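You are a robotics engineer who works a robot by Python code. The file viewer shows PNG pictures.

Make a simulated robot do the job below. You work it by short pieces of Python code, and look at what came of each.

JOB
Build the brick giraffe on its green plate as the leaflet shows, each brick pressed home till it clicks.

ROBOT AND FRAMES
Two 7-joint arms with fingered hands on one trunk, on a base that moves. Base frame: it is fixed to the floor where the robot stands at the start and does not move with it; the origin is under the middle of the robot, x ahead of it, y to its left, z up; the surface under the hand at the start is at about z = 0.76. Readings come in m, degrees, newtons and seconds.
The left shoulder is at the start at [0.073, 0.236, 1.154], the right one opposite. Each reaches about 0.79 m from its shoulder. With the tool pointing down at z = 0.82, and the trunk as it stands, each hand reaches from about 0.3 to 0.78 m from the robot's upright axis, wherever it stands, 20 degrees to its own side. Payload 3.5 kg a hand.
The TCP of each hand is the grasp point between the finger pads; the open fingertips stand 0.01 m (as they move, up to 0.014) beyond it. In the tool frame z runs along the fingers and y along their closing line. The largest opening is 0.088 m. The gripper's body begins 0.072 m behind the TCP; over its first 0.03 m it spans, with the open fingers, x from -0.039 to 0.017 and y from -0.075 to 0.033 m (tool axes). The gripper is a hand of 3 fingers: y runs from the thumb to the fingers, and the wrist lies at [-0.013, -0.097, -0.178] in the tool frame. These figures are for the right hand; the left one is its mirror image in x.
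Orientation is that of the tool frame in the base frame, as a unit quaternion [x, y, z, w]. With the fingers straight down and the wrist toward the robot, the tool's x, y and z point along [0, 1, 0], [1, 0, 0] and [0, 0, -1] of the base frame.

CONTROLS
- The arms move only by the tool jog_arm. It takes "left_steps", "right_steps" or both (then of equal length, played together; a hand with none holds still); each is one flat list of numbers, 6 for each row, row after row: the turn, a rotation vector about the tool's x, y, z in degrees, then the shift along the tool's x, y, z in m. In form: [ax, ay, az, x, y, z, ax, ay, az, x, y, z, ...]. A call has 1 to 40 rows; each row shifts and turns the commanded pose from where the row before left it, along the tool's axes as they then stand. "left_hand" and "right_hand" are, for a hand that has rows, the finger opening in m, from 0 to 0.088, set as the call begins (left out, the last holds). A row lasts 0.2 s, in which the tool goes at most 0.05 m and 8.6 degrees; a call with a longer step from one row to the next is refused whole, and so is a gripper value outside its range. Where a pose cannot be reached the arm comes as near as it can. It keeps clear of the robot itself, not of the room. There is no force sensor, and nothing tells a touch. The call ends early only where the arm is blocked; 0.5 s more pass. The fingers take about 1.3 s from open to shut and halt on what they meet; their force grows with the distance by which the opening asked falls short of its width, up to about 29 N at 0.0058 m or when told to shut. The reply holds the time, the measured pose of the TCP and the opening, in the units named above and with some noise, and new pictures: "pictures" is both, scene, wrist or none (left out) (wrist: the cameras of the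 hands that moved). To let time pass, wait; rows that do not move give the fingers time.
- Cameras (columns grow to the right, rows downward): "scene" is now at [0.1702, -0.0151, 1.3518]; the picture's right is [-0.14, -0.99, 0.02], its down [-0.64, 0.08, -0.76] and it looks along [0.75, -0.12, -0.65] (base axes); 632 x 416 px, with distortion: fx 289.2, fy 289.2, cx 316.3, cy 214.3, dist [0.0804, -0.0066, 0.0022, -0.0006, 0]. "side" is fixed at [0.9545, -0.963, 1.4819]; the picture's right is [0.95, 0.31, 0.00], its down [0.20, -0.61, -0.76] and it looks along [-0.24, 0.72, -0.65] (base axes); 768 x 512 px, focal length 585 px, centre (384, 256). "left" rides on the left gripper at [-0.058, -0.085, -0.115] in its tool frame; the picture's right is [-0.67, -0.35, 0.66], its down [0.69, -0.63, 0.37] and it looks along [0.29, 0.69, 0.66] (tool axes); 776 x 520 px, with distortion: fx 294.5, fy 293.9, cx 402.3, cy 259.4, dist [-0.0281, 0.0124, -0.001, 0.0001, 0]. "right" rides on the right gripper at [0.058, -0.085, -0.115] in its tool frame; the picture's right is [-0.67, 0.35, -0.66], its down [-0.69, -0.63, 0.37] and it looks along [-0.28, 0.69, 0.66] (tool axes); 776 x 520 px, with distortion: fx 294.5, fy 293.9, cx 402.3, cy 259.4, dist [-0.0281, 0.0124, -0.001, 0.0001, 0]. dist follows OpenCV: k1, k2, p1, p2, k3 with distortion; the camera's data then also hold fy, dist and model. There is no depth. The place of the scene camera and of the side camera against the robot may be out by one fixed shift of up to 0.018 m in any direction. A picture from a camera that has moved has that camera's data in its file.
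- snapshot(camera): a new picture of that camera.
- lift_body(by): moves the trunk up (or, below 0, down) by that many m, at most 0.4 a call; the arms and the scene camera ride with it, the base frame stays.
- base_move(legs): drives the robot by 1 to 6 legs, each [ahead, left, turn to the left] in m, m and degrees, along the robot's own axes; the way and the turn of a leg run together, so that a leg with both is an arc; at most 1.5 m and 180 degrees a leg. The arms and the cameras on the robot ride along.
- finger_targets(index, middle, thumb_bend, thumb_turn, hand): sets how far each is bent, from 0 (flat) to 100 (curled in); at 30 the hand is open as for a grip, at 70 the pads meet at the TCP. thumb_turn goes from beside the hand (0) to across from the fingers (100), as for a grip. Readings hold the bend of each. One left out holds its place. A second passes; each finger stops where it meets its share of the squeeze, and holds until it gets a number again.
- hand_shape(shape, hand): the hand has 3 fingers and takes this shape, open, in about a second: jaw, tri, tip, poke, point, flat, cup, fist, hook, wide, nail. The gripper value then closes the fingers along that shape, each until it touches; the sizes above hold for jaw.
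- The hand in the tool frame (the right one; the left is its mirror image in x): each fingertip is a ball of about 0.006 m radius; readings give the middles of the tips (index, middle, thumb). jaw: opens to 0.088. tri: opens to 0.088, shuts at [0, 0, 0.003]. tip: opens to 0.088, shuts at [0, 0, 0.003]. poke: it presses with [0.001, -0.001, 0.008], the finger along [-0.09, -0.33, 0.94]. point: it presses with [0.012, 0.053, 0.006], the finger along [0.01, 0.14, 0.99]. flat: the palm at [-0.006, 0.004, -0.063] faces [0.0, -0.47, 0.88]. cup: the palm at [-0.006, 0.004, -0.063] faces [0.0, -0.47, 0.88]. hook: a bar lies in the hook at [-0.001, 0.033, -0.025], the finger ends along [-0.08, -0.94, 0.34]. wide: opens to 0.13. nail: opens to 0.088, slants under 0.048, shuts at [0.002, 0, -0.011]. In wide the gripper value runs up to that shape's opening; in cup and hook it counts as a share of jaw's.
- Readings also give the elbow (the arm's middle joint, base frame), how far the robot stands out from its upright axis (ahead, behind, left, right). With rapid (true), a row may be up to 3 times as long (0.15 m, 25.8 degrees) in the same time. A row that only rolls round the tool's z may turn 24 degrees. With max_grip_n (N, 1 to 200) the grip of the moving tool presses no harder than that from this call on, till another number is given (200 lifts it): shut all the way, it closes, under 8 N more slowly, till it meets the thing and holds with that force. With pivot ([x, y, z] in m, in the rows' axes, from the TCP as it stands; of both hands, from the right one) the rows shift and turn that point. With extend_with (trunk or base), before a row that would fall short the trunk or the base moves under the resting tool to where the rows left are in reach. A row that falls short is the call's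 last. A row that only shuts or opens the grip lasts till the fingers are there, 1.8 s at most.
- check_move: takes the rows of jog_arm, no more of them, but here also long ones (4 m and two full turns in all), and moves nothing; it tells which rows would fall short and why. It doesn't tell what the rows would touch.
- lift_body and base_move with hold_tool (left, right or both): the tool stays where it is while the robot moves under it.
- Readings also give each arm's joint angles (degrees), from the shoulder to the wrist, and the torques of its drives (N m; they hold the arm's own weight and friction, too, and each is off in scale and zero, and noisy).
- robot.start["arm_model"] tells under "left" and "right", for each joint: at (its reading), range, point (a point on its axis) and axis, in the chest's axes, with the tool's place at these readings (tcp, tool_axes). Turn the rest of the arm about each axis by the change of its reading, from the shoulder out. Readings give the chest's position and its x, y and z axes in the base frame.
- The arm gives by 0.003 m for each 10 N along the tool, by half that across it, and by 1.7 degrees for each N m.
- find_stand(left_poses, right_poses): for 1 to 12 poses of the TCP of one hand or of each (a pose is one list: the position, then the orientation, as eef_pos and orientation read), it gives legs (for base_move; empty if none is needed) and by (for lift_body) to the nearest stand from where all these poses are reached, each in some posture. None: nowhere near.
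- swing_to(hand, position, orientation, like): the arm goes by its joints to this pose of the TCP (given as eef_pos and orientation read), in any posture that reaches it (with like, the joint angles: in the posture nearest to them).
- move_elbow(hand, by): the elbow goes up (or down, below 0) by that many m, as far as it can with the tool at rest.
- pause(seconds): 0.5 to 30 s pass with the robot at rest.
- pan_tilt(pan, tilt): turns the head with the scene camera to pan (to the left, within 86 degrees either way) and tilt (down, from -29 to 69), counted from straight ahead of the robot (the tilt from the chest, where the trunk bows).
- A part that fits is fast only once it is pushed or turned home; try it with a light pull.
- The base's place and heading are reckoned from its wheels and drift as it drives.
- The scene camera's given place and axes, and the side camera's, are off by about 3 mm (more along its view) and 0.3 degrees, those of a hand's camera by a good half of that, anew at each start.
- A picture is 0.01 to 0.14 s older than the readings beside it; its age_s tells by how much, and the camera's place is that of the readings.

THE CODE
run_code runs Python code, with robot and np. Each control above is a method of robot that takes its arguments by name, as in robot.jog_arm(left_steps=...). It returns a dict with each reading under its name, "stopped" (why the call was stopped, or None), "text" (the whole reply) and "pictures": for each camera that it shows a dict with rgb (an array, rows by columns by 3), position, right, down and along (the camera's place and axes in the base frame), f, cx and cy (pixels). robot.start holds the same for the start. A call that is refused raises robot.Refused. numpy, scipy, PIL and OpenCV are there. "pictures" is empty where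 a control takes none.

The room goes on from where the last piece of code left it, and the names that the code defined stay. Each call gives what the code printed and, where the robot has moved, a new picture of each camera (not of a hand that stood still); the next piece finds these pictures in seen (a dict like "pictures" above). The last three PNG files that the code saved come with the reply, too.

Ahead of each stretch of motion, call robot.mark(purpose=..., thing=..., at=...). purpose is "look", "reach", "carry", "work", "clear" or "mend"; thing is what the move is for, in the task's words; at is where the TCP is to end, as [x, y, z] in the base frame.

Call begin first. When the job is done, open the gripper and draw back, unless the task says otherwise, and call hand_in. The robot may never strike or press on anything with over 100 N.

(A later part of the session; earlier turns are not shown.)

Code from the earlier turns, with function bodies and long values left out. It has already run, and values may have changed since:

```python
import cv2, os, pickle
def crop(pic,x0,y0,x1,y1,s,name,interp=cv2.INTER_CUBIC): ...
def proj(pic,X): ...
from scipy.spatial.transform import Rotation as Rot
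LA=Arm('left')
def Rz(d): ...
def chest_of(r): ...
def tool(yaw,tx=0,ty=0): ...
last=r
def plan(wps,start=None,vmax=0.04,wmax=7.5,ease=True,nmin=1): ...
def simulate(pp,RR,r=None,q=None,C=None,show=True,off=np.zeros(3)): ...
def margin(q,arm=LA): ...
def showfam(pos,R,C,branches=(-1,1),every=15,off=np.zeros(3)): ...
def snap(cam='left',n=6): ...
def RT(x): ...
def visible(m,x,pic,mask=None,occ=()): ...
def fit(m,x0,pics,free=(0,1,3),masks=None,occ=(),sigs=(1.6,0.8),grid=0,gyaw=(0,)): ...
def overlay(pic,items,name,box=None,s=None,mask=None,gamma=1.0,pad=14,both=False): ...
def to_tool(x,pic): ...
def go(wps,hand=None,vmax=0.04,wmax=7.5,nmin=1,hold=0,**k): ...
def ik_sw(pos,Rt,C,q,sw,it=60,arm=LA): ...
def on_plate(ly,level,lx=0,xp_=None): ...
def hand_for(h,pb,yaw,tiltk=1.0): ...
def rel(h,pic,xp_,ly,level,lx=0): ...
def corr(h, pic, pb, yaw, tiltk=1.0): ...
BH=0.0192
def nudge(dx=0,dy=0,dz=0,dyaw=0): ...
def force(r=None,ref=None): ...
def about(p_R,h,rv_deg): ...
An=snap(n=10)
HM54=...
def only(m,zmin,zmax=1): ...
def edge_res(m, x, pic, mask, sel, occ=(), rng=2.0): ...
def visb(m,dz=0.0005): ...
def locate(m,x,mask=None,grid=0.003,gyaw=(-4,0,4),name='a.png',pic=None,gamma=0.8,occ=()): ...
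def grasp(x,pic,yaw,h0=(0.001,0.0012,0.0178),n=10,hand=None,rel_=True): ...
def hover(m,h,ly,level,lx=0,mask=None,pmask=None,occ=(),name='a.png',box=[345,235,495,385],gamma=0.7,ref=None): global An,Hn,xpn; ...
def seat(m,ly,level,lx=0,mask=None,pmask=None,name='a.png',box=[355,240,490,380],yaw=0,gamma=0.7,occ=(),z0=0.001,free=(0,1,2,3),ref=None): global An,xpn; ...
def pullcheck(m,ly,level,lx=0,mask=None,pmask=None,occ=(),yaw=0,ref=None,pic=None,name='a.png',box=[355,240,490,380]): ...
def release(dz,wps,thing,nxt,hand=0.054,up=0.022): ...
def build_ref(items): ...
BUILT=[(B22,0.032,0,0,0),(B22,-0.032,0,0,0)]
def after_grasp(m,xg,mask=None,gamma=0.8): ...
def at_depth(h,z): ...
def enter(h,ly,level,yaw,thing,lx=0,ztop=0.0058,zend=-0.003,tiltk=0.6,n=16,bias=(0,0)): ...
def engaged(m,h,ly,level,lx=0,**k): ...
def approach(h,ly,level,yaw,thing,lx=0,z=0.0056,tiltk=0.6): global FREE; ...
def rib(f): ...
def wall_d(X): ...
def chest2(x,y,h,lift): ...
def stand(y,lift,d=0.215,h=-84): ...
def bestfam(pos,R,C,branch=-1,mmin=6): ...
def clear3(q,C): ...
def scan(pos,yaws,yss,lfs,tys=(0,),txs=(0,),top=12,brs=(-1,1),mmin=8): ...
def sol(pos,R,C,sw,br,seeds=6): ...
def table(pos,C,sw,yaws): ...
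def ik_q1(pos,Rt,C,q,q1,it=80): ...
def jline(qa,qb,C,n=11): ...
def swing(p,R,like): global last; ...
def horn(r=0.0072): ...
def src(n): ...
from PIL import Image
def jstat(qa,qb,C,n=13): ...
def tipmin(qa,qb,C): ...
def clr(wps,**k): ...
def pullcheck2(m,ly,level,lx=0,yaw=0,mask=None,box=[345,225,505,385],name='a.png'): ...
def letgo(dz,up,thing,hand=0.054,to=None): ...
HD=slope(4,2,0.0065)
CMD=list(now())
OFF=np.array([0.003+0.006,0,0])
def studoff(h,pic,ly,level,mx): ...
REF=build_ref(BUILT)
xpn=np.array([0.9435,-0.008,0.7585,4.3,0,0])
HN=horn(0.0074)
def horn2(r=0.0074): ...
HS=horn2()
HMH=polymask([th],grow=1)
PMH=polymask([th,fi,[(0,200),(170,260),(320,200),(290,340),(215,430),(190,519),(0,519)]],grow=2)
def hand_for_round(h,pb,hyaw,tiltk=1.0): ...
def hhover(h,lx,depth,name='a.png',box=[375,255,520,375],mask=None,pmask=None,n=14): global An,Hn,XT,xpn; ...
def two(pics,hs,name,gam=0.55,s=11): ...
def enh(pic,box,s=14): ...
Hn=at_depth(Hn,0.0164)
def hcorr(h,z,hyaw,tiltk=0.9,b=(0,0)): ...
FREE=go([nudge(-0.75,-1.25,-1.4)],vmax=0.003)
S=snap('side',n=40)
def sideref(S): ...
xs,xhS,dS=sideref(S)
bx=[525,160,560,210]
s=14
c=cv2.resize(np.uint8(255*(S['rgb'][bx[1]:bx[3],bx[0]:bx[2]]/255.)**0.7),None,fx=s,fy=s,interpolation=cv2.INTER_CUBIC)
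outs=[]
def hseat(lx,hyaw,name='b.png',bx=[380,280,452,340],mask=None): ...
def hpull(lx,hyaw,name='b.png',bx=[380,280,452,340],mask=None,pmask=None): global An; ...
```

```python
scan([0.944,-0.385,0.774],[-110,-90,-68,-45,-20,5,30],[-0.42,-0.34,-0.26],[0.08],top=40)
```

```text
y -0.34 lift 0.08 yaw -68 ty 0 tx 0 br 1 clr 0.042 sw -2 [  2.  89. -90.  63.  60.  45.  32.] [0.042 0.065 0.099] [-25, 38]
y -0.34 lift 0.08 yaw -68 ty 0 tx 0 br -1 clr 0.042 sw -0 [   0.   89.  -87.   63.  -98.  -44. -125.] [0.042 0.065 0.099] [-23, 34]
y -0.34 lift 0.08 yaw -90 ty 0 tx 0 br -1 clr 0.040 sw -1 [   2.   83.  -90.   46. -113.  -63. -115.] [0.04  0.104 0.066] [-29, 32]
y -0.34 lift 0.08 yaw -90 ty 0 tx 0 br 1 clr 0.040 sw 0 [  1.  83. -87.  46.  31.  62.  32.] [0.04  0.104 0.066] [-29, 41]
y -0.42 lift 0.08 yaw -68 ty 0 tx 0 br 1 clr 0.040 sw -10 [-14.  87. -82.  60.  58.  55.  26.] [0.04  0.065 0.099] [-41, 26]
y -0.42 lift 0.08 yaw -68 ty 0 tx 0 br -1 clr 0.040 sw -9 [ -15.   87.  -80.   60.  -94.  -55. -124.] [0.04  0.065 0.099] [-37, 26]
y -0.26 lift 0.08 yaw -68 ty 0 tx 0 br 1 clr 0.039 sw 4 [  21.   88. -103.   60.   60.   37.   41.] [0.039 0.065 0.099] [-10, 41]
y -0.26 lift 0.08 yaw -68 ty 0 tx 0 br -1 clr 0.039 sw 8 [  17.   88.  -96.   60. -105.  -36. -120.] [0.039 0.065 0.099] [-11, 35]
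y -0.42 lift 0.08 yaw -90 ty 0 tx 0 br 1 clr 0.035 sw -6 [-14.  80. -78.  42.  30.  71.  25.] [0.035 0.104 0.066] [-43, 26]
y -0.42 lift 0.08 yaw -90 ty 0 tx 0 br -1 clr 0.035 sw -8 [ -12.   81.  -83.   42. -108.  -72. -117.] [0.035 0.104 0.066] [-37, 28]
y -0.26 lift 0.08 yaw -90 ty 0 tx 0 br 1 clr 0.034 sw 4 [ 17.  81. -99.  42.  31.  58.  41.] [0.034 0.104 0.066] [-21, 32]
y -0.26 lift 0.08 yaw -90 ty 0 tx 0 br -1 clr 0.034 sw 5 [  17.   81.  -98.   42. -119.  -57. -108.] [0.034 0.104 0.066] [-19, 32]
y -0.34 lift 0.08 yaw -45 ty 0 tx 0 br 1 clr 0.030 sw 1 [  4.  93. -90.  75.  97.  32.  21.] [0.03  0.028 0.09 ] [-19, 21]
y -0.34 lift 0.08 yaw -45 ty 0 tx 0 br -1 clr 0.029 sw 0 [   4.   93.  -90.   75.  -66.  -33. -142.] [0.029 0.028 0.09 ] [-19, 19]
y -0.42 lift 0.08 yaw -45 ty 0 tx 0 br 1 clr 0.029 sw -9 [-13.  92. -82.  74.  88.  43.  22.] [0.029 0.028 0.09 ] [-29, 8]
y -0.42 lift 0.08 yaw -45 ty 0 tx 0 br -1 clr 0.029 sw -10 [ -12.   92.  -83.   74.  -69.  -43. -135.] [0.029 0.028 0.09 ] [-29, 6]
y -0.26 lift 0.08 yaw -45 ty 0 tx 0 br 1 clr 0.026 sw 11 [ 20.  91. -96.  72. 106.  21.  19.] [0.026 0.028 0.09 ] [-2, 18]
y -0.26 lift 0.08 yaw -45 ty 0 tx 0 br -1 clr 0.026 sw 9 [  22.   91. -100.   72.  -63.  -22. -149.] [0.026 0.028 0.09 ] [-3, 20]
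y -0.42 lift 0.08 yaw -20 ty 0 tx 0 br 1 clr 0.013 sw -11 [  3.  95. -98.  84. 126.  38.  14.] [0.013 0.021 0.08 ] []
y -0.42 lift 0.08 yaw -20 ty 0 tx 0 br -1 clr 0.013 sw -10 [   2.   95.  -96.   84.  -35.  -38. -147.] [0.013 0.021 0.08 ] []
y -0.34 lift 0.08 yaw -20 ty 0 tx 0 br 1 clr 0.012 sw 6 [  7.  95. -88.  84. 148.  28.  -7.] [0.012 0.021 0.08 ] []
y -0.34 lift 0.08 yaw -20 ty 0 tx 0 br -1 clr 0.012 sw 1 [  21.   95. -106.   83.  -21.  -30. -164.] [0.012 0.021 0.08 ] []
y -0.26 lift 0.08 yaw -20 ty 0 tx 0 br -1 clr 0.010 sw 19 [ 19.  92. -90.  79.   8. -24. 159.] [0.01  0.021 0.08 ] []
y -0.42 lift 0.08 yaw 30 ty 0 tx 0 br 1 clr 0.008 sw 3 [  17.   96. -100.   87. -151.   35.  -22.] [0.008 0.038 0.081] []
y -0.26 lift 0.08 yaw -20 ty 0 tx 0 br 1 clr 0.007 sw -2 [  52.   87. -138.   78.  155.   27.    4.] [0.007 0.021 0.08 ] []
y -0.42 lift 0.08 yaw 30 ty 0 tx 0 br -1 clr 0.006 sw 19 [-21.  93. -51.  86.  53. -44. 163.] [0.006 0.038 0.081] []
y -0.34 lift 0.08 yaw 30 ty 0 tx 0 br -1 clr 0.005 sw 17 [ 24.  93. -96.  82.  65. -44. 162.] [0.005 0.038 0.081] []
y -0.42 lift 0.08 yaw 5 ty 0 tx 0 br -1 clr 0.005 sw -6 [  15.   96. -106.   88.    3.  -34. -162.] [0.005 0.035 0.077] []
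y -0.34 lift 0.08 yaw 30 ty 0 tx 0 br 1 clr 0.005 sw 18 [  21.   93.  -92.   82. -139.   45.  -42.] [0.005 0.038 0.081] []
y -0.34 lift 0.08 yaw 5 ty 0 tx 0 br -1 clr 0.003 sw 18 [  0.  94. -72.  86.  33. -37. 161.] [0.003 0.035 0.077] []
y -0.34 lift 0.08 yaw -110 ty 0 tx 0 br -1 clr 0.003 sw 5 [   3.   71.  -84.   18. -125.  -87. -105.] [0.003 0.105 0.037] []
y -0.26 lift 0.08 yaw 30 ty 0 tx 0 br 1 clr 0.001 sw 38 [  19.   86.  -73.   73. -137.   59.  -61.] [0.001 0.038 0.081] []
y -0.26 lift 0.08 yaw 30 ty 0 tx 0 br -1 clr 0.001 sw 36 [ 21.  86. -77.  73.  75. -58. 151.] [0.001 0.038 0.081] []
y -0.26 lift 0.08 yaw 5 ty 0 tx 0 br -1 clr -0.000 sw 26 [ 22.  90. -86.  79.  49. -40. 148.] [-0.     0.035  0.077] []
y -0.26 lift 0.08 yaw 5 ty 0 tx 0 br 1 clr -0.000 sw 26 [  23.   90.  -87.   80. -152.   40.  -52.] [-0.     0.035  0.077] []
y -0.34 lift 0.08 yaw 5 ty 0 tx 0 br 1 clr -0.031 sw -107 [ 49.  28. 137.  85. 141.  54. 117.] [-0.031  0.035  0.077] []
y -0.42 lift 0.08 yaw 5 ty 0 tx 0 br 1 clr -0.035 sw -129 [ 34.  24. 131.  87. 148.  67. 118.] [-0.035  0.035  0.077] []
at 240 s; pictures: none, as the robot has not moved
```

```python
pH=np.array([0.958,-0.03,0.915])
for ys in (0.195,0.12,0.05,-0.03):
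    print('stand',ys);showfam(pH,tool(-68),stand(ys,0.083),every=22)
```

```text
51.   41. -100.  -33.] m 49 [0.65 0.09 1.07] [0.111 0.047]
   sw -130 [  43.   47.  104.   51.   18. -100.  -46.] m 43 [0.65 0.05 1.1 ] [0.096 0.047]
   sw -103 [ 55.  51. 122.  51.  -6. -94. -59.] m 25 [0.65 0.03 1.14] [0.099 0.047]
   sw  -77 [ 64.  59. 141.  50. -32. -83. -72.] m  6 [0.66 0.02 1.19] [0.118 0.047]
   sw    6 [  65.   91. -143.   50. -124.  -43.  -81.] m  4 [0.71 0.12 1.26] [0.122 0.047]
   sw   29 [  35.   96.  -92.   51. -160.  -37.  -66.] m  4 [0.71 0.17 1.25] [0.122 0.047]
   sw   55 [  1.  90. -35.  50. 159. -39. -43.] m  5 [0.71 0.2  1.21] [0.122 0.047]
   sw   78 [ -7.  81.  -7.  50. 132. -48. -29.] m 32 [0.71 0.22 1.18] [0.122 0.047]
   sw  103 [ -5.  71.  15.  50. 110. -60. -21.] m 48 [0.7  0.22 1.14] [0.122 0.047]
   sw  127 [  0.  62.  33.  50.  93. -72. -19.] m 48 [0.68 0.21 1.1 ] [0.122 0.047]
   sw  150 [  8.  55.  49.  51.  78. -84. -20.] m 49 [0.67 0.18 1.08] [0.122 0.047]
   sw  174 [ 17.  49.  65.  51.  63. -93. -24.] m 49 [0.66 0.14 1.06] [0.122 0.047]
   sw  180 [ 20.  48.  69.  51.  59. -95. -25.] m 49 [0.66 0.13 1.06] [0.122 0.047]
 branch 1 67
   sw -160 [ 29.  46.  83.  51. 162. 100.  87.] m  2 [0.65 0.1  1.07] [0.114 0.047]
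   sw -134 [ 41.  46. 101.  51. 140. 101.  74.] m 24 [0.65 0.06 1.09] [0.097 0.047]
   sw -112 [ 51.  50. 117.  51. 123.  96.  66.] m 30 [0.65 0.03 1.13] [0.096 0.047]
   sw  -88 [ 60.  55. 133.  51. 108.  88.  61.] m 14 [0.66 0.02 1.17] [0.109 0.047]
   sw    5 [  66.   90. -145.   50.   35.   43.   76.] m  2 [0.71 0.12 1.26] [0.122 0.047]
   sw   29 [ 36.  96. -93.  51.   2.  37.  95.] m 49 [0.71 0.17 1.25] [0.122 0.047]
   sw   54 [  2.  91. -37.  50. -39.  39. 116.] m 48 [0.71 0.2  1.22] [0.122 0.047]
   sw   81 [ -7.  80.  -4.  50. -77.  49. 126.] m 46 [0.71 0.22 1.17] [0.122 0.047]
   sw  104 [  -5.   71.   15.   50. -103.   60.  126.] m 46 [0.7  0.22 1.14] [0.122 0.047]
   sw  128 [   0.   62.   33.   50. -128.   73.  121.] m 36 [0.68 0.21 1.1 ] [0.122 0.047]
   sw  153 [   9.   54.   51.   51. -153.   85.  111.] m 11 [0.67 0.18 1.07] [0.122 0.047]
   sw  161 [  12.   52.   56.   51. -161.   89.  107.] m  3 [0.66 0.16 1.07] [0.122 0.047]
stand 0.12
 branch -1 72
   sw -179 [  12.   45.   79.   61.   65. -106.  -25.] m 58 [0.65 0.09 1.04] [0.108 0.047]
   sw -157 [  25.   44.   93.   61.   49. -113.  -33.] m 51 [0.65 0.04 1.05] [0.078 0.047]
   sw -133 [  37.   46.  108.   61.   29. -113.  -45.] m 39 [ 0.65 -0.    1.08] [0.059 0.047]
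   sw -111 [  48.   51.  122.   61.    7. -108.  -59.] m 25 [ 0.66 -0.03  1.12] [0.063 0.047]
   sw  -85 [ 60.  59. 138.  60. -20. -97. -75.] m  9 [ 0.68 -0.04  1.17] [0.091 0.047]
   sw    5 [  63.  100. -142.   60. -118.  -44.  -93.] m  5 [0.72 0.09 1.28] [0.122 0.047]
   sw   27 [ -11.  101.  -49.   60. -154.  -36.  -76.] m 10 [0.72 0.15 1.26] [0.122 0.047]
   sw   53 [-32.  90.  -6.  59. 163. -37. -51.] m  1 [0.71 0.19 1.23] [0.122 0.047]
   sw   78 [-30.  78.  14.  59. 132. -47. -33.] m 32 [0.7  0.21 1.19] [0.122 0.047]
   sw  104 [-23.  66.  31.  60. 110. -63. -23.] m 43 [0.69 0.21 1.13] [0.122 0.047]
   sw  126 [-14.  58.  45.  60.  96. -76. -19.] m 52 [0.68 0.19 1.09] [0.122 0.047]
   sw  149 [ -4.  50.  59.  61.  84. -91. -19.] m 59 [0.66 0.16 1.06] [0.122 0.047]
   sw  173 [   8.   46.   74.   61.   70. -103.  -23.] m 59 [0.65 0.11 1.04] [0.118 0.047]
   sw  176 [  10.   45.   76.   61.   68. -104.  -23.] m 59 [0.65 0.1  1.04] [0.113 0.047]
 branch 1 68
   sw -163 [ 21.  44.  89.  61. 161. 112.  77.] m  3 [0.65 0.06 1.04] [0.085 0.047]
   sw -137 [ 35.  45. 106.  61. 137. 114.  62.] m 27 [0.65 0.   1.07] [0.06  0.047]
   sw -115 [ 46.  50. 120.  61. 121. 109.  53.] m 27 [ 0.66 -0.03  1.11] [0.061 0.047]
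   sw  -91 [ 57.  57. 134.  60. 106. 100.  47.] m 13 [ 0.67 -0.04  1.16] [0.083 0.047]
   sw    4 [  64.   99. -144.   60.   39.   45.   63.] m  3 [0.72 0.09 1.28] [0.122 0.047]
   sw   27 [-10. 101. -51.  60.   8.  36.  85.] m 46 [0.72 0.15 1.27] [0.122 0.047]
   sw   51 [-32.  91.  -7.  59. -34.  37. 109.] m 34 [0.71 0.19 1.23] [0.122 0.047]
   sw   75 [-31.  79.  12.  59. -69.  46. 122.] m 35 [0.71 0.21 1.19] [0.122 0.047]
   sw   97 [-25.  69.  27.  59. -97.  59. 124.] m 41 [0.69 0.22 1.15] [0.122 0.047]
   sw  120 [ -17.   60.   41.   60. -120.   73.  120.] m 44 [0.68 0.2  1.1 ] [0.122 0.047]
   sw  144 [  -6.   52.   56.   61. -145.   87.  110.] m 19 [0.67 0.17 1.06] [0.122 0.047]
   sw  161 [   3.   48.   67.   61. -162.   97.  100.] m  2 [0.66 0.13 1.05] [0.122 0.047]
stand 0.05
 branch -1 72
   sw -180 [   6.   43.   87.   65.   72. -114.  -25.] m 50 [0.65 0.06 1.03] [0.083 0.047]
   sw -157 [  19.   44.  101.   65.   56. -122.  -33.] m 42 [0.66 0.   1.04] [0.049 0.047]
   sw -134 [  31.   48.  114.   65.   36. -123.  -45.] m 33 [ 0.67 -0.04  1.07] [0.029 0.047]
   sw -111 [  43.   54.  128.   65.   11. -117.  -61.] m 19 [ 0.68 -0.07  1.12] [0.044 0.047]
   sw  -89 [  54.   62.  141.   64.  -13. -106.  -77.] m  6 [ 0.7  -0.08  1.17] [0.076 0.047]
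   sw   -2 [  56.  104. -144.   64. -108.  -52. -102.] m  3 [0.72 0.05 1.29] [0.122 0.047]
   sw   21 [ -49.  100.  -19.   63. -141.  -40.  -88.] m 17 [0.72 0.11 1.28] [0.122 0.047]
   sw   57 [-51.  82.  15.  63. 159. -40. -54.] m  5 [0.71 0.17 1.23] [0.122 0.047]
   sw   85 [-42.  69.  31.  64. 128. -53. -35.] m 24 [0.69 0.19 1.17] [0.122 0.047]
   sw  112 [-30.  58.  46.  64. 108. -71. -25.] m 36 [0.67 0.19 1.11] [0.122 0.047]
   sw  134 [-19.  51.  59.  65.  96. -86. -22.] m 47 [0.66 0.16 1.07] [0.122 0.047]
   sw  157 [  -7.   45.   72.   65.   85. -101.  -22.] m 59 [0.65 0.11 1.04] [0.118 0.047]
   sw  176 [   3.   43.   84.   65.   75. -112.  -24.] m 52 [0.65 0.07 1.03] [0.091 0.047]
 branch 1 5
   sw   13 [166. 117. 119.  55.  28.  46.  62.] m  4 [0.72 0.08 1.28] [0.122 0.047]
   sw   21 [146. 119. 146.  56.  17.  43.  68.] m  1 [0.71 0.09 1.28] [0.122 0.047]
stand -0.03
 branch -1 65
   sw -178 [   0.   43.   97.   65.   77. -122.  -29.] m 42 [0.66 0.01 1.03] [0.051 0.047]
   sw -156 [  13.   46.  111.   65.   61. -131.  -35.] m 33 [ 0.67 -0.04  1.04] [0.015 0.047]
   sw -130 [  26.   53.  126.   65.   37. -131.  -50.] m 21 [ 0.69 -0.09  1.08] [0.012 0.047]
   sw -103 [  39.   63.  141.   64.    5. -121.  -70.] m  6 [ 0.71 -0.11  1.13] [0.052 0.047]
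   sw  -18 [  42.  103. -146.   64.  -90.  -67. -106.] m  1 [ 0.73 -0.02  1.28] [0.122 0.047]
   sw    6 [ -64.  100.  -19.   63. -120.  -51. -101.] m  2 [0.72 0.05 1.29] [0.122 0.047]
   sw   60 [-60.  73.  25.  63. 160. -46. -59.] m  4 [0.69 0.14 1.23] [0.122 0.047]
   sw   83 [-51.  63.  38.  64. 135. -57. -44.] m 15 [0.67 0.16 1.18] [0.122 0.047]
   sw  107 [-40.  54.  52.  65. 116. -72. -34.] m 26 [0.66 0.15 1.12] [0.122 0.047]
   sw  131 [-28.  47.  66.  65. 103. -89. -29.] m 38 [0.65 0.12 1.08] [0.122 0.047]
   sw  154 [ -16.   44.   79.   65.   92. -105.  -27.] m 50 [0.65 0.08 1.04] [0.098 0.047]
   sw  177 [  -3.   43.   94.   65.   80. -119.  -28.] m 45 [0.66 0.02 1.03] [0.061 0.047]
 branch 1 63
   sw -169 [  5.  44. 103.  65. 162. 127.  60.] m  2 [ 0.66 -0.01  1.03] [0.035 0.047]
   sw -147 [ 18.  48. 116.  65. 136. 132.  44.] m 28 [ 0.68 -0.06  1.05] [0.007 0.047]
   sw -124 [ 29.  54. 129.  65. 116. 130.  32.] m 18 [ 0.69 -0.1   1.09] [0.018 0.047]
   sw -102 [ 39.  63. 142.  64. 101. 121.  27.] m  5 [ 0.71 -0.11  1.14] [0.054 0.047]
   sw  -17 [  38.  104. -141.   64.   52.   66.   38.] m  6 [ 0.73 -0.02  1.28] [0.122 0.047]
   sw    6 [-63. 100. -20.  63.  34.  51.  52.] m  3 [0.72 0.05 1.29] [0.122 0.047]
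   sw   41 [-66.  82.  14.  63. -15.  43.  82.] m  0 [0.7  0.12 1.26] [0.122 0.047]
   sw   65 [-58.  71.  28.  63. -51.  48.  99.] m  8 [0.69 0.15 1.22] [0.122 0.047]
   sw   92 [-47.  59.  43.  64. -87.  62. 107.] m 19 [0.67 0.16 1.16] [0.122 0.047]
   sw  115 [ -36.   51.   56.   65. -113.   78.  104.] m 30 [0.66 0.14 1.11] [0.122 0.047]
   sw  138 [ -24.   46.   70.   65. -137.   94.   96.] m 27 [0.65 0.11 1.06] [0.119 0.047]
   sw  161 [ -11.   43.   84.   65. -163.  110.   82.] m  1 [0.65 0.06 1.04] [0.085 0.047]
at 240 s; pictures: none, as the robot has not moved
```

```python
C=chest_of(last);Cw=(C[0],C[1]+OFF);q0=np.array(last['left_joint angles'])
CF=stand(-0.34,0.083);dF=CF[1]-Cw[1];pF=np.array([0.944,-0.385,0.774]);RF=tool(-68)
qF,e=ik_sw(pF,RF,CF,np.array([2,89,-90,63,60,45,32.]),3);print(np.round(qF),e,np.round(clear3(qF,CF),3))
res=[]
for zb in (0.95,0.98):
  rows,pp2,RR2=plan([(np.r_[pF[:2],zb],RF)],start=(pF,RF));qU=simulate(pp2,RR2,q=qF,C=CF,show=False)[-1]
  pP=np.r_[pF[:2],zb]-np.r_[dF[:2],0]-OFF;qb,e=LA.ik(pP,RF,C,qU)
  print('high',zb,pP,np.round(qb),'drive',np.round(np.min([clear3(qb,(Cw[0],Cw[1]+dF*t)) for t in np.linspace(0,1,14)],0),3))
  for pa,ya in (([0.934,-0.036,0.95],4),([0.92,0.02,0.97],-10),([0.90,0.08,0.98],-25),([0.89,0.12,0.98],-45),([0.89,0.12,1.0],-25)):
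    rows,pp,RR=plan([(CMD[0]+[0,0,0.025],CMD[1]),(np.array(pa),tool(ya))],start=tuple(CMD))
    qa=simulate(pp,RR,show=False)[-1]
    print('  ',pa,ya,np.round(qa),np.round(jstat(qa,qb,C),3),np.round(np.min([clear3(qa+(qb-qa)*t,Cw) for t in np.linspace(0,1,13)],0),3))
```

```text
[ -4.  89. -80.  62.  56.  42.  34.] 5.610444464763779e-06 [0.042 0.065 0.099]
high 0.95 [0.8826 0.1458 0.95  ] [ -9. 120. -81.  87.  55.  51.  38.] drive [0.127 0.059 0.094]
   [0.934, -0.036, 0.95] 4 [ -4.  67.  18.  77.  61. -97.  99.] [0.868 0.082 0.144] [0.039 0.014 0.04 ]
   [0.92, 0.02, 0.97] -10 [-26.  67.  34.  90.  66. -87.  83.] [0.851 0.099 0.182] [ 0.045 -0.011  0.049]
   [0.9, 0.08, 0.98] -25 [-41.  59.  48.  99.  72. -77.  59.] [0.834 0.116 0.225] [0.065 0.026 0.066]
   [0.89, 0.12, 0.98] -45 [-46.  53.  55.  97.  88. -69.  23.] [0.83  0.12  0.237] [0.083 0.056 0.081]
   [0.89, 0.12, 1.0] -25 [-46.  53.  56. 103.  76. -80.  55.] [0.829 0.121 0.254] [0.069 0.038 0.072]
high 0.98 [0.8826 0.1458 0.98  ] [-10. 125. -82.  89.  53.  53.  40.] drive [0.147 0.076 0.094]
   [0.934, -0.036, 0.95] 4 [ -4.  67.  18.  77.  61. -97.  99.] [0.883 0.067 0.146] [0.043 0.012 0.04 ]
   [0.92, 0.02, 0.97] -10 [-26.  67.  34.  90.  66. -87.  83.] [0.863 0.107 0.186] [ 0.045 -0.014  0.049]
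   [0.9, 0.08, 0.98] -25 [-41.  59.  48.  99.  72. -77.  59.] [0.845 0.135 0.231] [0.062 0.025 0.066]
   [0.89, 0.12, 0.98] -45 [-46.  53.  55.  97.  88. -69.  23.] [0.841 0.139 0.243] [0.079 0.053 0.081]
   [0.89, 0.12, 1.0] -25 [-46.  53.  56. 103.  76. -80.  55.] [0.839 0.141 0.26 ] [0.066 0.037 0.072]
at 240 s; pictures: none, as the robot has not moved
```

```python
res=[]
starts=[]
for pa,ya in (([0.934,-0.036,0.95],4),([0.93,0.0,0.96],4),([0.915,0.06,0.97],0),([0.90,0.13,0.97],-5),([0.90,0.16,0.97],-20)):
    rows,pp,RR=plan([(CMD[0]+[0,0,0.025],CMD[1]),(np.array(pa),tool(ya))],start=tuple(CMD))
    starts.append((pa,ya,simulate(pp,RR,show=False)[-1]))
for zb in (0.97,1.0):
  for q1 in (-10,10,30):
    pP=np.array([0.885,0.146,zb]);qb,e=ik_q1(pP,RF,C,np.array([-10,125,-82,89,53,53,40.]),q1)
    for yb in range(-68,20,6):
        qb,e=ik_q1(pP,tool(yb),C,qb,q1)
        if e>1e-3: continue
        if zb==0.97 and yb%12==4:print(q1,yb,np.round(qb))
        if margin(qb)<5: continue
        for pa,ya,qa in starts:
            s=jstat(qa,qb,C)
            if s[1]<0.048 and s[2]<0.17:
                cl=np.min([clear3(qa+(qb-qa)*t,Cw) for t in np.linspace(0,1,9)],0)
                res.append((yb,pa,ya,zb,q1,np.round(qa),np.round(qb),np.round(s,3),np.round(cl,3)))
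res.sort(key=lambda a:a[0])
for a in res[:30]:print(*a)
```

```text
-10 -68 [-10. 123. -82.  88.  54.  52.  40.]
-10 -56 [-10. 125. -81.  94.  67.  44.  42.]
-10 -44 [-10. 127. -80.  99.  82.  35.  43.]
-10 -32 [-10. 129. -77. 103. 101.  27.  39.]
-10 -20 [-10. 130. -75. 106. 129.  20.  25.]
-10 -8 [-10. 131. -71. 108. 169.  17.  -2.]
-10 4 [-10. 131. -67. 108. 208.  20. -32.]
-10 16 [-10. 130. -63. 107. 232.  28. -48.]
10 -68 [ 10. 123. -96.  88.  47.  48.  44.]
10 -56 [ 10. 125. -95.  94.  60.  38.  46.]
10 -44 [ 10. 127. -93.  99.  77.  28.  45.]
10 -32 [ 10. 129. -91. 103. 102.  19.  35.]
10 -20 [ 10. 129. -88. 106. 145.  14.   5.]
10 -8 [ 10. 130. -85. 108. 190.  17. -31.]
10 4 [ 10. 129. -81. 108. 217.  25. -50.]
10 16 [ 10. 128. -77. 107. 231.  35. -58.]
30 -68 [  30.  124. -111.   87.   40.   43.   49.]
30 -56 [  30.  126. -109.   93.   52.   32.   53.]
30 -44 [  30.  128. -107.   99.   70.   21.   50.]
30 -32 [  30.  129. -105.  103.  106.   12.   28.]
30 -20 [  30.  130. -102.  106.  171.   12.  -27.]
30 -8 [ 30. 130. -98. 108. 205.  20. -54.]
30 4 [ 30. 129. -95. 108. 220.  31. -63.]
30 16 [ 30. 127. -92. 108. 229.  41. -65.]
-68 [0.934, -0.036, 0.95] 4 1.0 10 [ -4.  67.  18.  77.  61. -97.  99.] [ 10. 127. -96.  89.  43.  49.  48.] [0.91  0.04  0.169] [0.039 0.001 0.04 ]
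-62 [0.934, -0.036, 0.95] 4 1.0 10 [ -4.  67.  18.  77.  61. -97.  99.] [ 10. 128. -95.  92.  49.  44.  50.] [0.91  0.04  0.168] [ 0.038 -0.005  0.04 ]
-56 [0.934, -0.036, 0.95] 4 1.0 10 [ -4.  67.  18.  77.  61. -97.  99.] [ 10. 130. -95.  95.  55.  38.  52.] [0.911 0.039 0.167] [ 0.038 -0.009  0.04 ]
-50 [0.934, -0.036, 0.95] 4 1.0 10 [ -4.  67.  18.  77.  61. -97.  99.] [ 10. 131. -94.  98.  62.  33.  53.] [0.912 0.038 0.166] [ 0.038 -0.014  0.04 ]
-44 [0.934, -0.036, 0.95] 4 1.0 10 [ -4.  67.  18.  77.  61. -97.  99.] [ 10. 132. -93. 100.  69.  28.  53.] [0.912 0.038 0.167] [ 0.039 -0.02   0.04 ]
-38 [0.934, -0.036, 0.95] 4 1.0 10 [ -4.  67.  18.  77.  61. -97.  99.] [ 10. 133. -92. 102.  79.  23.  52.] [0.912 0.038 0.168] [ 0.041 -0.023  0.04 ]
at 240 s; pictures: none, as the robot has not moved
```

```python
res=[]
for zb in (0.96,0.98):
 pB=np.array([0.883,0.146,zb]);qB,e=ik_q1(pB,RF,C,np.array([-10,125,-82,89,53,53,40.]),-3)
 for pa,ya,qa in starts[:3]:
  for pM in ([0.92,0.08,0.98],[0.91,0.12,0.99],[0.90,0.146,0.99],[0.93,0.05,0.98],[0.93,0.10,1.0]):
   for q1 in (-30,-10,10):
    qm,e=ik_q1(np.array(pM),tool(16),C,np.array([-10,130,-63,107,52,-28,132.]),q1)
    for ym in (16,10,4,-2,-8,-14,-20):
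        qm,e=ik_q1(np.array(pM),tool(ym),C,qm,q1)
        if e>1e-3 or margin(qm)<5 or qm[5]>-8: continue
        s1=jstat(qa,qm,C);s2=jstat(qm,qB,C)
        if max(s1[1],s2[1])<0.04:
            c1=np.min([clear3(qa+(qm-qa)*t,Cw) for t in np.linspace(0,1,9)],0);c2=np.min([clear3(qm+(qB-qm)*t,Cw) for t in np.linspace(0,1,7)],0)
            res.append((-min(c1[0],c1[1],c2[0],c2[1],c1[2]+0.01,c2[2]+0.01)+0.2*(s1[2]+s2[2]),zb,pa,pM,q1,ym,np.round(qm),np.round(s1,3),np.round(c1,3),np.round(s2,3),np.round(c2,3)))
res.sort(key=lambda a:a[0])
for a in res[:16]:print(*a[1:])
```

```text
0.98 [0.934, -0.036, 0.95] [0.92, 0.08, 0.98] -30 4 [-30. 131. -43.  95.  78. -18. 124.] [0.947 0.003 0.069] [0.081 0.051 0.04 ] [0.978 0.002 0.011] [0.168 0.113 0.04 ]
0.96 [0.934, -0.036, 0.95] [0.92, 0.08, 0.98] -30 4 [-30. 131. -43.  95.  78. -18. 124.] [0.947 0.003 0.069] [0.081 0.051 0.04 ] [0.96  0.    0.011] [0.168 0.113 0.04 ]
0.98 [0.934, -0.036, 0.95] [0.92, 0.08, 0.98] -30 -2 [-30. 131. -45.  95.  64. -13. 130.] [0.95  0.    0.073] [0.078 0.05  0.04 ] [0.976 0.004 0.007] [0.176 0.115 0.042]
0.96 [0.934, -0.036, 0.95] [0.92, 0.08, 0.98] -30 -2 [-30. 131. -45.  95.  64. -13. 130.] [0.95  0.    0.073] [0.078 0.05  0.04 ] [0.96  0.    0.009] [0.176 0.115 0.042]
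0.98 [0.934, -0.036, 0.95] [0.93, 0.05, 0.98] -30 -8 [-30. 128. -39.  90.  77. -14. 110.] [0.95  0.    0.057] [0.086 0.056 0.036] [0.978 0.002 0.012] [0.166 0.106 0.036]
0.96 [0.934, -0.036, 0.95] [0.93, 0.05, 0.98] -30 -8 [-30. 128. -39.  90.  77. -14. 110.] [0.95  0.    0.057] [0.086 0.056 0.036] [0.96  0.    0.012] [0.166 0.106 0.036]
0.96 [0.934, -0.036, 0.95] [0.92, 0.08, 0.98] -30 10 [-30. 130. -41.  94.  87. -25. 123.] [0.947 0.003 0.065] [0.084 0.055 0.04 ] [ 0.96  -0.     0.018] [0.161 0.114 0.036]
0.98 [0.934, -0.036, 0.95] [0.92, 0.08, 0.98] -30 10 [-30. 130. -41.  94.  87. -25. 123.] [0.947 0.003 0.065] [0.084 0.055 0.04 ] [0.978 0.002 0.019] [0.161 0.114 0.036]
0.98 [0.934, -0.036, 0.95] [0.93, 0.05, 0.98] -30 -2 [-30. 127. -37.  90.  84. -20. 111.] [0.95  0.    0.054] [0.088 0.06  0.035] [0.977 0.003 0.018] [0.159 0.105 0.033]
0.96 [0.934, -0.036, 0.95] [0.93, 0.05, 0.98] -30 -2 [-30. 127. -37.  90.  84. -20. 111.] [0.95  0.    0.054] [0.088 0.06  0.035] [ 0.96  -0.     0.017] [0.159 0.105 0.032]
0.96 [0.934, -0.036, 0.95] [0.93, 0.05, 0.98] -30 4 [-30. 127. -35.  89.  89. -27. 114.] [0.95 0.   0.05] [0.091 0.064 0.035] [ 0.96  -0.     0.022] [0.152 0.106 0.029]
0.98 [0.934, -0.036, 0.95] [0.93, 0.05, 0.98] -30 4 [-30. 127. -35.  89.  89. -27. 114.] [0.95 0.   0.05] [0.091 0.064 0.035] [0.976 0.004 0.023] [0.152 0.106 0.029]
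0.98 [0.93, 0.0, 0.96] [0.93, 0.05, 0.98] -30 -2 [-30. 127. -37.  90.  84. -20. 111.] [0.942 0.018 0.073] [0.082 0.043 0.035] [0.977 0.003 0.018] [0.159 0.105 0.033]
0.98 [0.934, -0.036, 0.95] [0.91, 0.12, 0.99] -30 10 [-30. 136. -51. 100.  70. -14. 137.] [0.943 0.007 0.088] [0.072 0.043 0.04 ] [0.98  0.    0.005] [0.193 0.137 0.047]
0.96 [0.93, 0.0, 0.96] [0.93, 0.05, 0.98] -30 -2 [-30. 127. -37.  90.  84. -20. 111.] [0.942 0.018 0.073] [0.082 0.043 0.035] [ 0.96  -0.     0.017] [0.159 0.105 0.032]
0.96 [0.934, -0.036, 0.95] [0.91, 0.12, 0.99] -30 10 [-30. 136. -51. 100.  70. -14. 137.] [0.943 0.007 0.088] [0.072 0.043 0.04 ] [ 0.96  -0.     0.006] [0.193 0.137 0.047]
at 240 s; pictures: none, as the robot has not moved
```

```python
r=letgo(1.8,0.036,"brown round brick (horn)",hand=0.052)
A=snap(n=20);AH1=A
xpn=np.array([0.9433,-0.007,0.758,4.0,0,0])
xq,sc=fit(REF,xpn,A,masks=HM54,free=(0,1,2,3),sigs=(1.8,1,0.7),grid=0.002);print(xq,sc);xpn=xq.copy()
x0=np.r_[on_plate(-0.048,6,0,xpn)-[0,0,0.0006],xpn[3]-90,0,0]
xt=np.r_[on_plate(-0.024,7,-0.008,xpn)-[0,0,0.0006],4,0,0]
xh2,sc=fit(HD,x0,A,masks=HM54,free=(0,1),occ=[(HS,xt)],sigs=(1.0,0.7));print('head',np.round((xh2-x0)[:3]*1e3,2));xt[:3]+=(xh2-x0)[:3]
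for fr in ((2,),(2,4,5),(0,1,2)):
    xf,sc=fit(HS,xt,A,masks=HM54,free=fr,sigs=(1.2,0.7));print(fr,np.round((xf-xt)*[1e3,1e3,1e3,1,1,1],2),'%.3f'%sc)
overlay(A,[(HS,xt),(HD,xh2)],'a.png',box=[410,280,500,370],both=True,gamma=0.6,mask=HM54)
```

```text
cam-pose [ 0.9348 -0.0364  0.9147] [3.71 0.83 1.42] | err mm [0.2 0.8 0.8] deg [-0.09  0.01 -0.22] sw 111
t 242.8 stop None p [ 0.935  -0.0366  0.95  ] ypr [3.66 0.93 1.49] w 0.0528 
 q [-2.9, 67.6, 17.7, 76.0, 61.9, -97.9, 97.8] elb [0.6905, 0.2117, 1.1186] 
 tq [5.64, 13.59, 3.95, 0.25, -0.23, 0.0, 0.1] tips [[-0.0048, 0.0317, 0.0029], [0.0086, 0.0323, 0.0025], [0.0, -0.0332, 0.0028]] 
 base [0.1654, 0.1925, -84.1] chest [0.1632, 0.2038, 1.2298]
 cam-pose [ 0.9343 -0.037   0.9503] [3.62 0.98 1.4 ] | err mm [-0.3  0.2  0.4] deg [-0.11  0.15 -0.31] sw 112
[ 0.945  -0.0157  0.7654 14.0351  0.      0.    ] 0.4253610906263617
head [2.2  3.46 0.  ]
(2,) [0.   0.   7.58 0.   0.   0.  ] 0.283
(2, 4, 5) [ 0.    0.   -4.52  0.    2.25 15.16] 0.449
(0, 1, 2) [11.36  1.4  -4.02  0.    0.    0.  ] 0.728
at 243 s; pictures: scene, left, side, a.png
```

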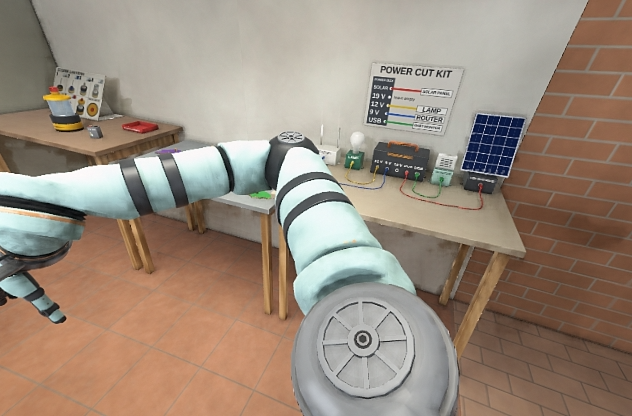

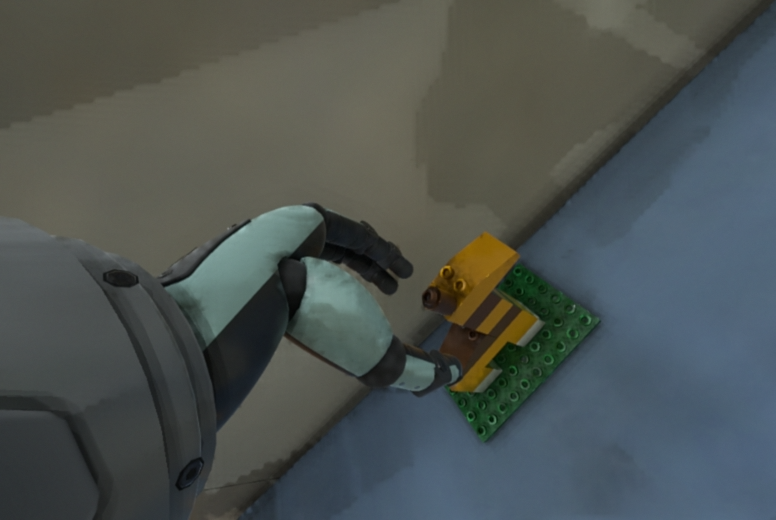

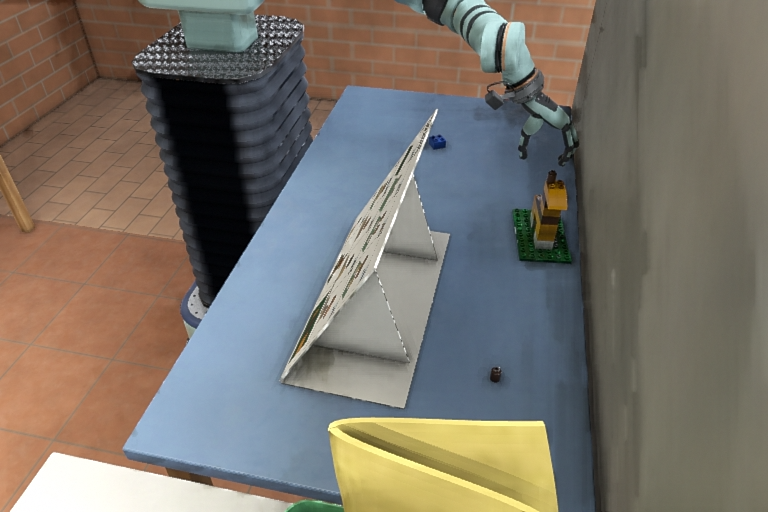

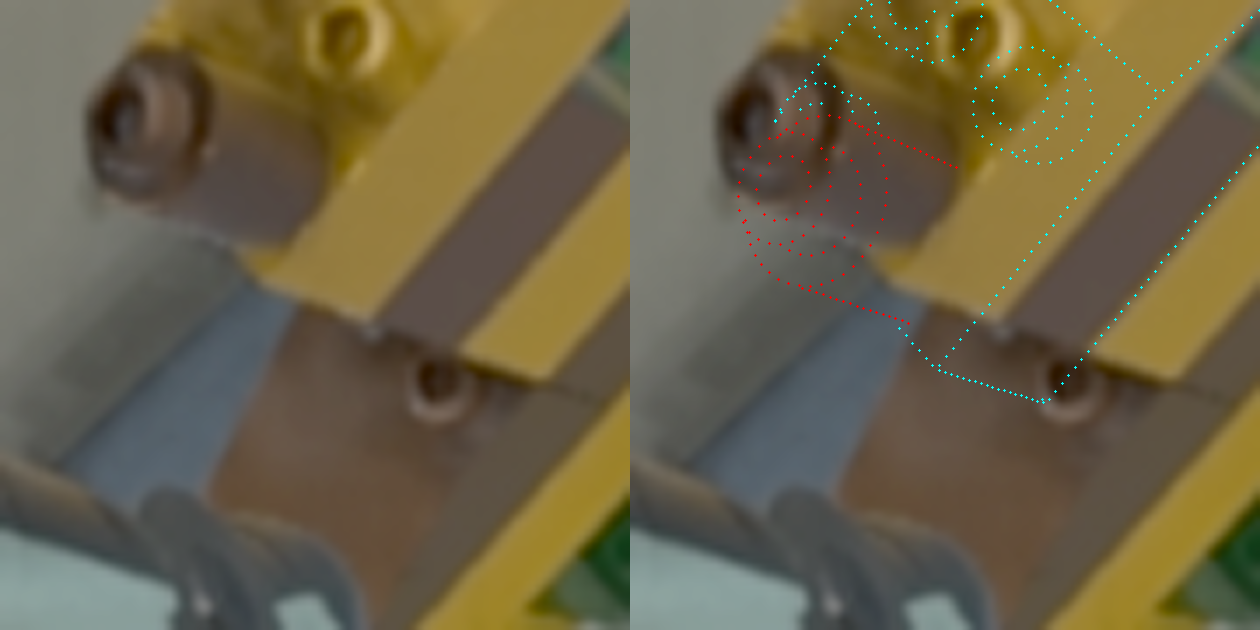

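```python
best=None
for yw in (12,16,20,24):
    o=fit(REF,[0.961,-0.012,0.758,yw],A,masks=HM54,grid=0.008,gyaw=(0,),sigs=(2.0,1.0));print(o)
    if best is None or o[1]>best[1]:best=o
xq,sc=fit(REF,best[0],A,masks=HM54,free=range(6),sigs=(1,0.7));print(xq,sc)
xpn,sc=fit(REF,best[0],A,masks=HM54,free=(0,1,2,3),sigs=(1,0.7));print(xpn,sc)
x0=np.r_[on_plate(-0.048,6,0,xpn)-[0,0,0.0006],xpn[3]-90,0,0]
xt=np.r_[on_plate(-0.024,7,-0.008,xpn)-[0,0,0.0006],4,0,0]
xh2,sc=fit(HD,x0,A,masks=HM54,free=(0,1),occ=[(HS,xt)],sigs=(1.0,0.7));print('head',np.round((xh2-x0)[:3]*1e3,2));xt[:3]+=(xh2-x0)[:3]
for fr in ((2,),(2,4,5),(0,1,2)):
    xf,sc=fit(HS,xt,A,masks=HM54,free=fr,sigs=(1.2,0.7));print(fr,np.round((xf-xt)*[1e3,1e3,1e3,1,1,1],2),'%.3f'%sc)
overlay(A,[(HS,xt),(HD,xh2)],'a.png',box=[410,260,500,350],both=True,gamma=0.6,mask=HM54)
overlay(A,[(REF,xpn)],'b.png',both=True,gamma=0.7,mask=HM54)
S=snap('side',n=20);crop(np.uint8(255*(S['rgb']/255.)**0.8),495,160,600,275,8,'c.png')
```

```text
(array([ 0.9609, -0.0095,  0.758 , 13.0059,  0.    ,  0.    ]), np.float64(0.6839089811954489))
(array([ 0.9609, -0.0095,  0.758 , 13.006 ,  0.    ,  0.    ]), np.float64(0.6839053592269048))
(array([ 0.9609, -0.0095,  0.758 , 13.0059,  0.    ,  0.    ]), np.float64(0.6839126666973324))
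(array([ 0.9609, -0.0095,  0.758 , 13.0046,  0.    ,  0.    ]), np.float64(0.6838632194796529))
[ 0.9608 -0.0096  0.7586 13.0138 -0.1237 -0.0489] 0.7647235144992433
[ 0.9609 -0.0095  0.7581 13.0172  0.      0.    ] 0.7629830596251941
head [0.14 0.3  0.  ]
(2,) [0.   0.   0.13 0.   0.   0.  ] 0.706
(2, 4, 5) [ 0.    0.   -1.    0.    2.33 -1.28] 0.713
(0, 1, 2) [-1.93 -1.67  3.21  0.    0.    0.  ] 0.728
at 243 s; pictures: a.png, b.png, c.png
```

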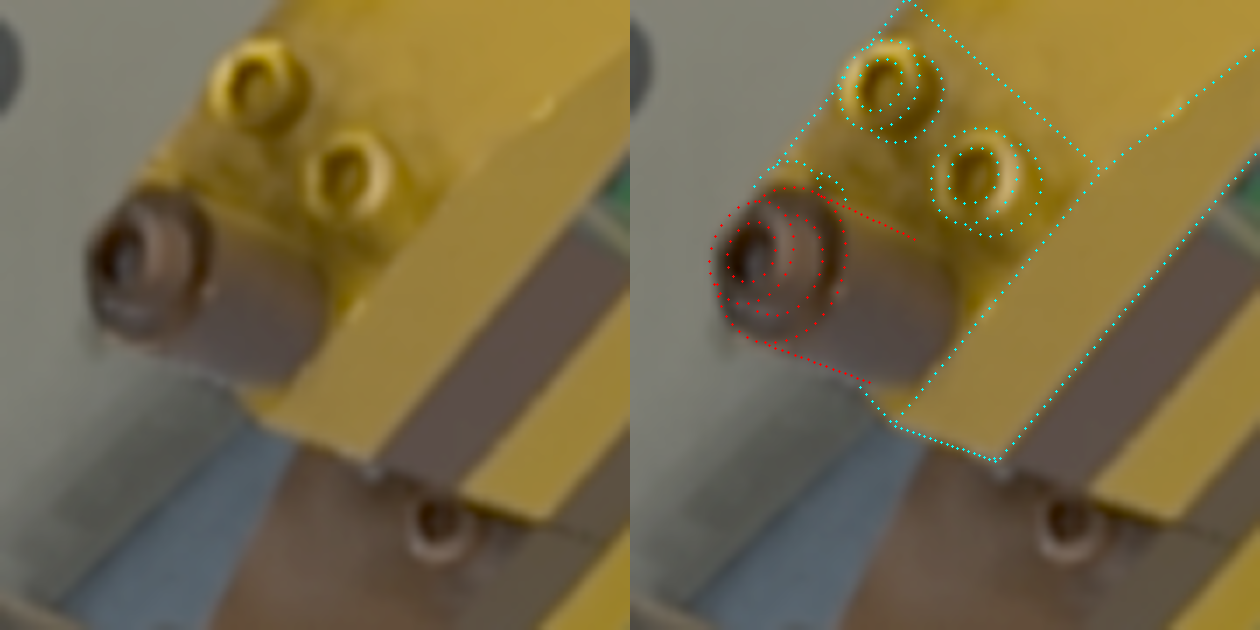

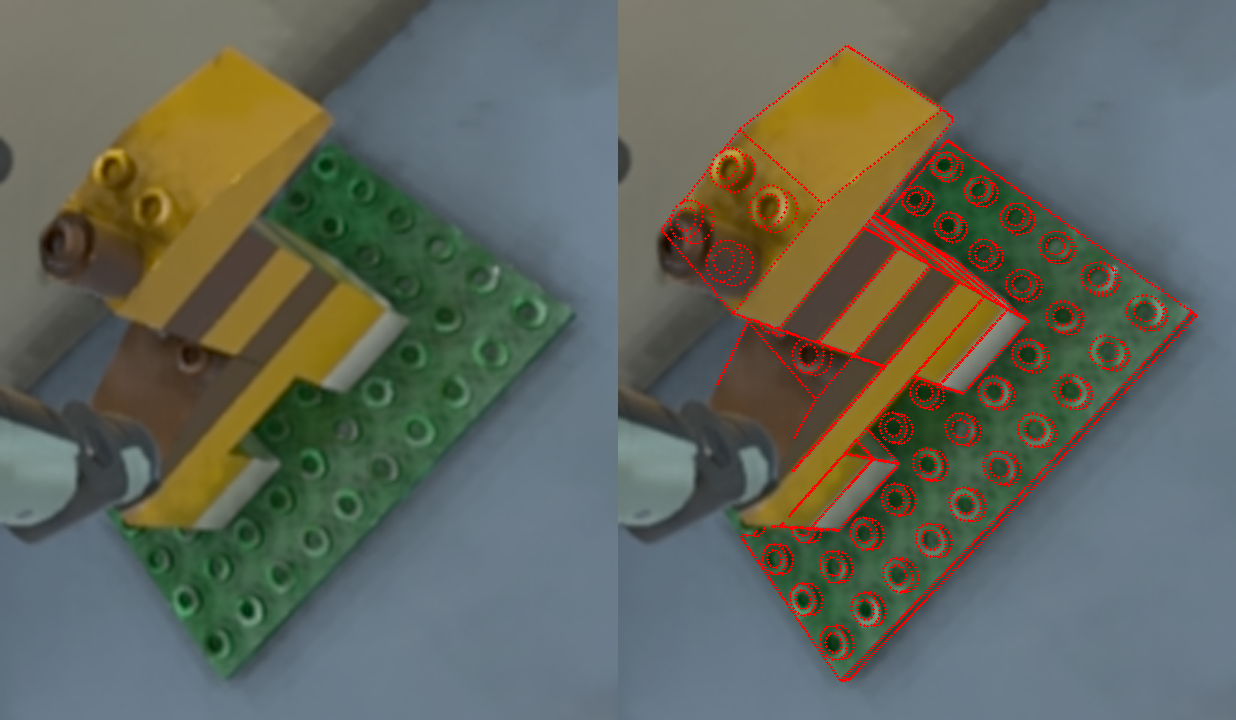

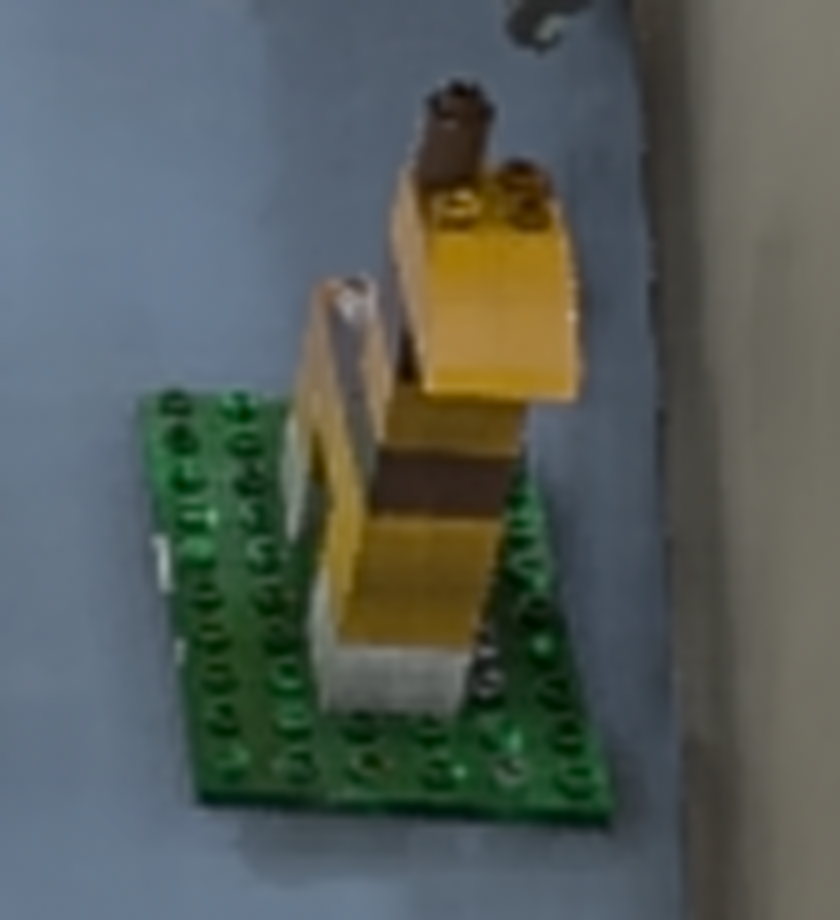

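```python
BUILT.append((HN,-0.024,7,0,-0.008));REF=build_ref(BUILT);xpn[2]=0.758;xp=xpn.copy()
C=chest_of(last);Cw=(C[0],C[1]+OFF);qa=np.array(last['left_joint angles'])
pM=np.array([0.92,0.08,0.98]);qm,e=ik_q1(pM,tool(6),C,np.array([-30,131,-43,95,78,-18,124.]),-30);print(np.round(qm),e)
print(np.round(jstat(qa,qm,C),3),np.round(np.min([clear3(qa+(qm-qa)*t,Cw) for t in np.linspace(0,1,13)],0),3),tipmin(qa,qm,C))
assert tipmin(qa,qm,C)>0.932
robot.mark(purpose="reach",thing="brown round brick (far horn)",at=[0.944,-0.385,0.775])
r=swing(pM,tool(6),qm)
qa=np.array(last['left_joint angles']);C=chest_of(last);Cw=(C[0],C[1]+OFF)
pB=np.array([0.883,0.146,0.96]);qB,e=ik_q1(pB,RF,C,np.array([-10,125,-82,89,53,53,40.]),-8);print(np.round(qB),e)
c=np.min([clear3(qa+(qB-qa)*t,Cw) for t in np.linspace(0,1,13)],0);print(np.round(jstat(qa,qB,C),3),np.round(c,3),tipmin(qa,qB,C))
assert c.min()>0.03 and tipmin(qa,qB,C)>0.92
r=swing(pB,RF,qB)
qh=np.array(last['left_joint angles'])
print('drive',np.round(np.min([clear3(qh,(Cw[0],Cw[1]+dF*t)) for t in np.linspace(0,1,14)],0),3))
rows,pp2,RR2=plan([(pF,RF)],start=(np.r_[pF[:2],0.96],RF));qd=simulate(pp2,RR2,q=qh,C=CF)
```

```text
[-30. 131. -42.  95.  81. -21. 123.] 1.3816200223606925e-06
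[0.95  0.001 0.066] [0.084 0.055 0.04 ] 0.9403713761270319
t 244.8 stop None p [0.9208 0.08   0.9801] ypr [ 5.91  0.17 -0.15] w 0.0527 
 q [-25.9, 129.5, -44.6, 95.1, 80.4, -21.9, 123.2] elb [0.6624, 0.1581, 1.388] 
 tq [4.23, 10.02, -0.22, -3.48, 0.01, -0.07, 0.17] tips [[-0.0048, 0.0317, 0.0029], [0.0086, 0.0323, 0.0025], [0.0, -0.0332, 0.0028]] 
 base [0.1654, 0.1925, -84.1] chest [0.1643, 0.2053, 1.232]
 err mm [0.7 0.3 0.9] sw 8
[ -8. 121. -83.  88.  55.  51.  39.] 1.5973893606970777e-06
[0.96  0.    0.011] [0.17  0.117 0.04 ] 0.9491814046048307
t 246.6 stop None p [0.8825 0.1455 0.9596] ypr [-67.99   0.27  -0.18] w 0.0527 
 q [-10.5, 121.8, -81.4, 87.9, 54.9, 52.2, 38.2] elb [0.6774, 0.2028, 1.3605] 
 tq [1.83, 13.33, -1.37, -3.47, 0.26, 0.16, 0.18] tips [[-0.0048, 0.0317, 0.0029], [0.0086, 0.0323, 0.0025], [0.0, -0.0332, 0.0028]] 
 base [0.1654, 0.1925, -84.1] chest [0.1638, 0.2052, 1.23]
 err mm [ 1.2  0.4 -0.4] sw -6
drive [0.137 0.066 0.093]
[ 0.944 -0.385  0.96 ] [-10. 121. -81.  88.  55.  51.  38.] e0.0000 elb [ 0.74 -0.33  1.36] clr [0.069 0.099]
[ 0.944 -0.385  0.939] [-10. 118. -81.  86.  56.  50.  37.] e0.0000 elb [ 0.75 -0.32  1.34] clr [0.06  0.099]
[ 0.944 -0.385  0.901] [ -9. 112. -80.  83.  58.  47.  35.] e0.0000 elb [ 0.76 -0.31  1.32] clr [0.056 0.099]
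[ 0.944 -0.385  0.863] [ -8. 105. -79.  78.  59.  44.  34.] e0.0000 elb [ 0.76 -0.31  1.28] clr [0.069 0.099]
[ 0.944 -0.385  0.825] [ -7.  99. -78.  73.  58.  43.  33.] e0.0000 elb [ 0.77 -0.3   1.25] clr [0.069 0.099]
[ 0.944 -0.385  0.787] [ -6.  91. -78.  65.  56.  42.  34.] e0.0000 elb [ 0.77 -0.3   1.21] clr [0.048 0.099]
[ 0.944 -0.385  0.774] [ -5.  89. -79.  62.  55.  42.  35.] e0.0000 elb [ 0.77 -0.3   1.19] clr [0.042 0.099]
at 247 s; pictures: scene, left, side
```

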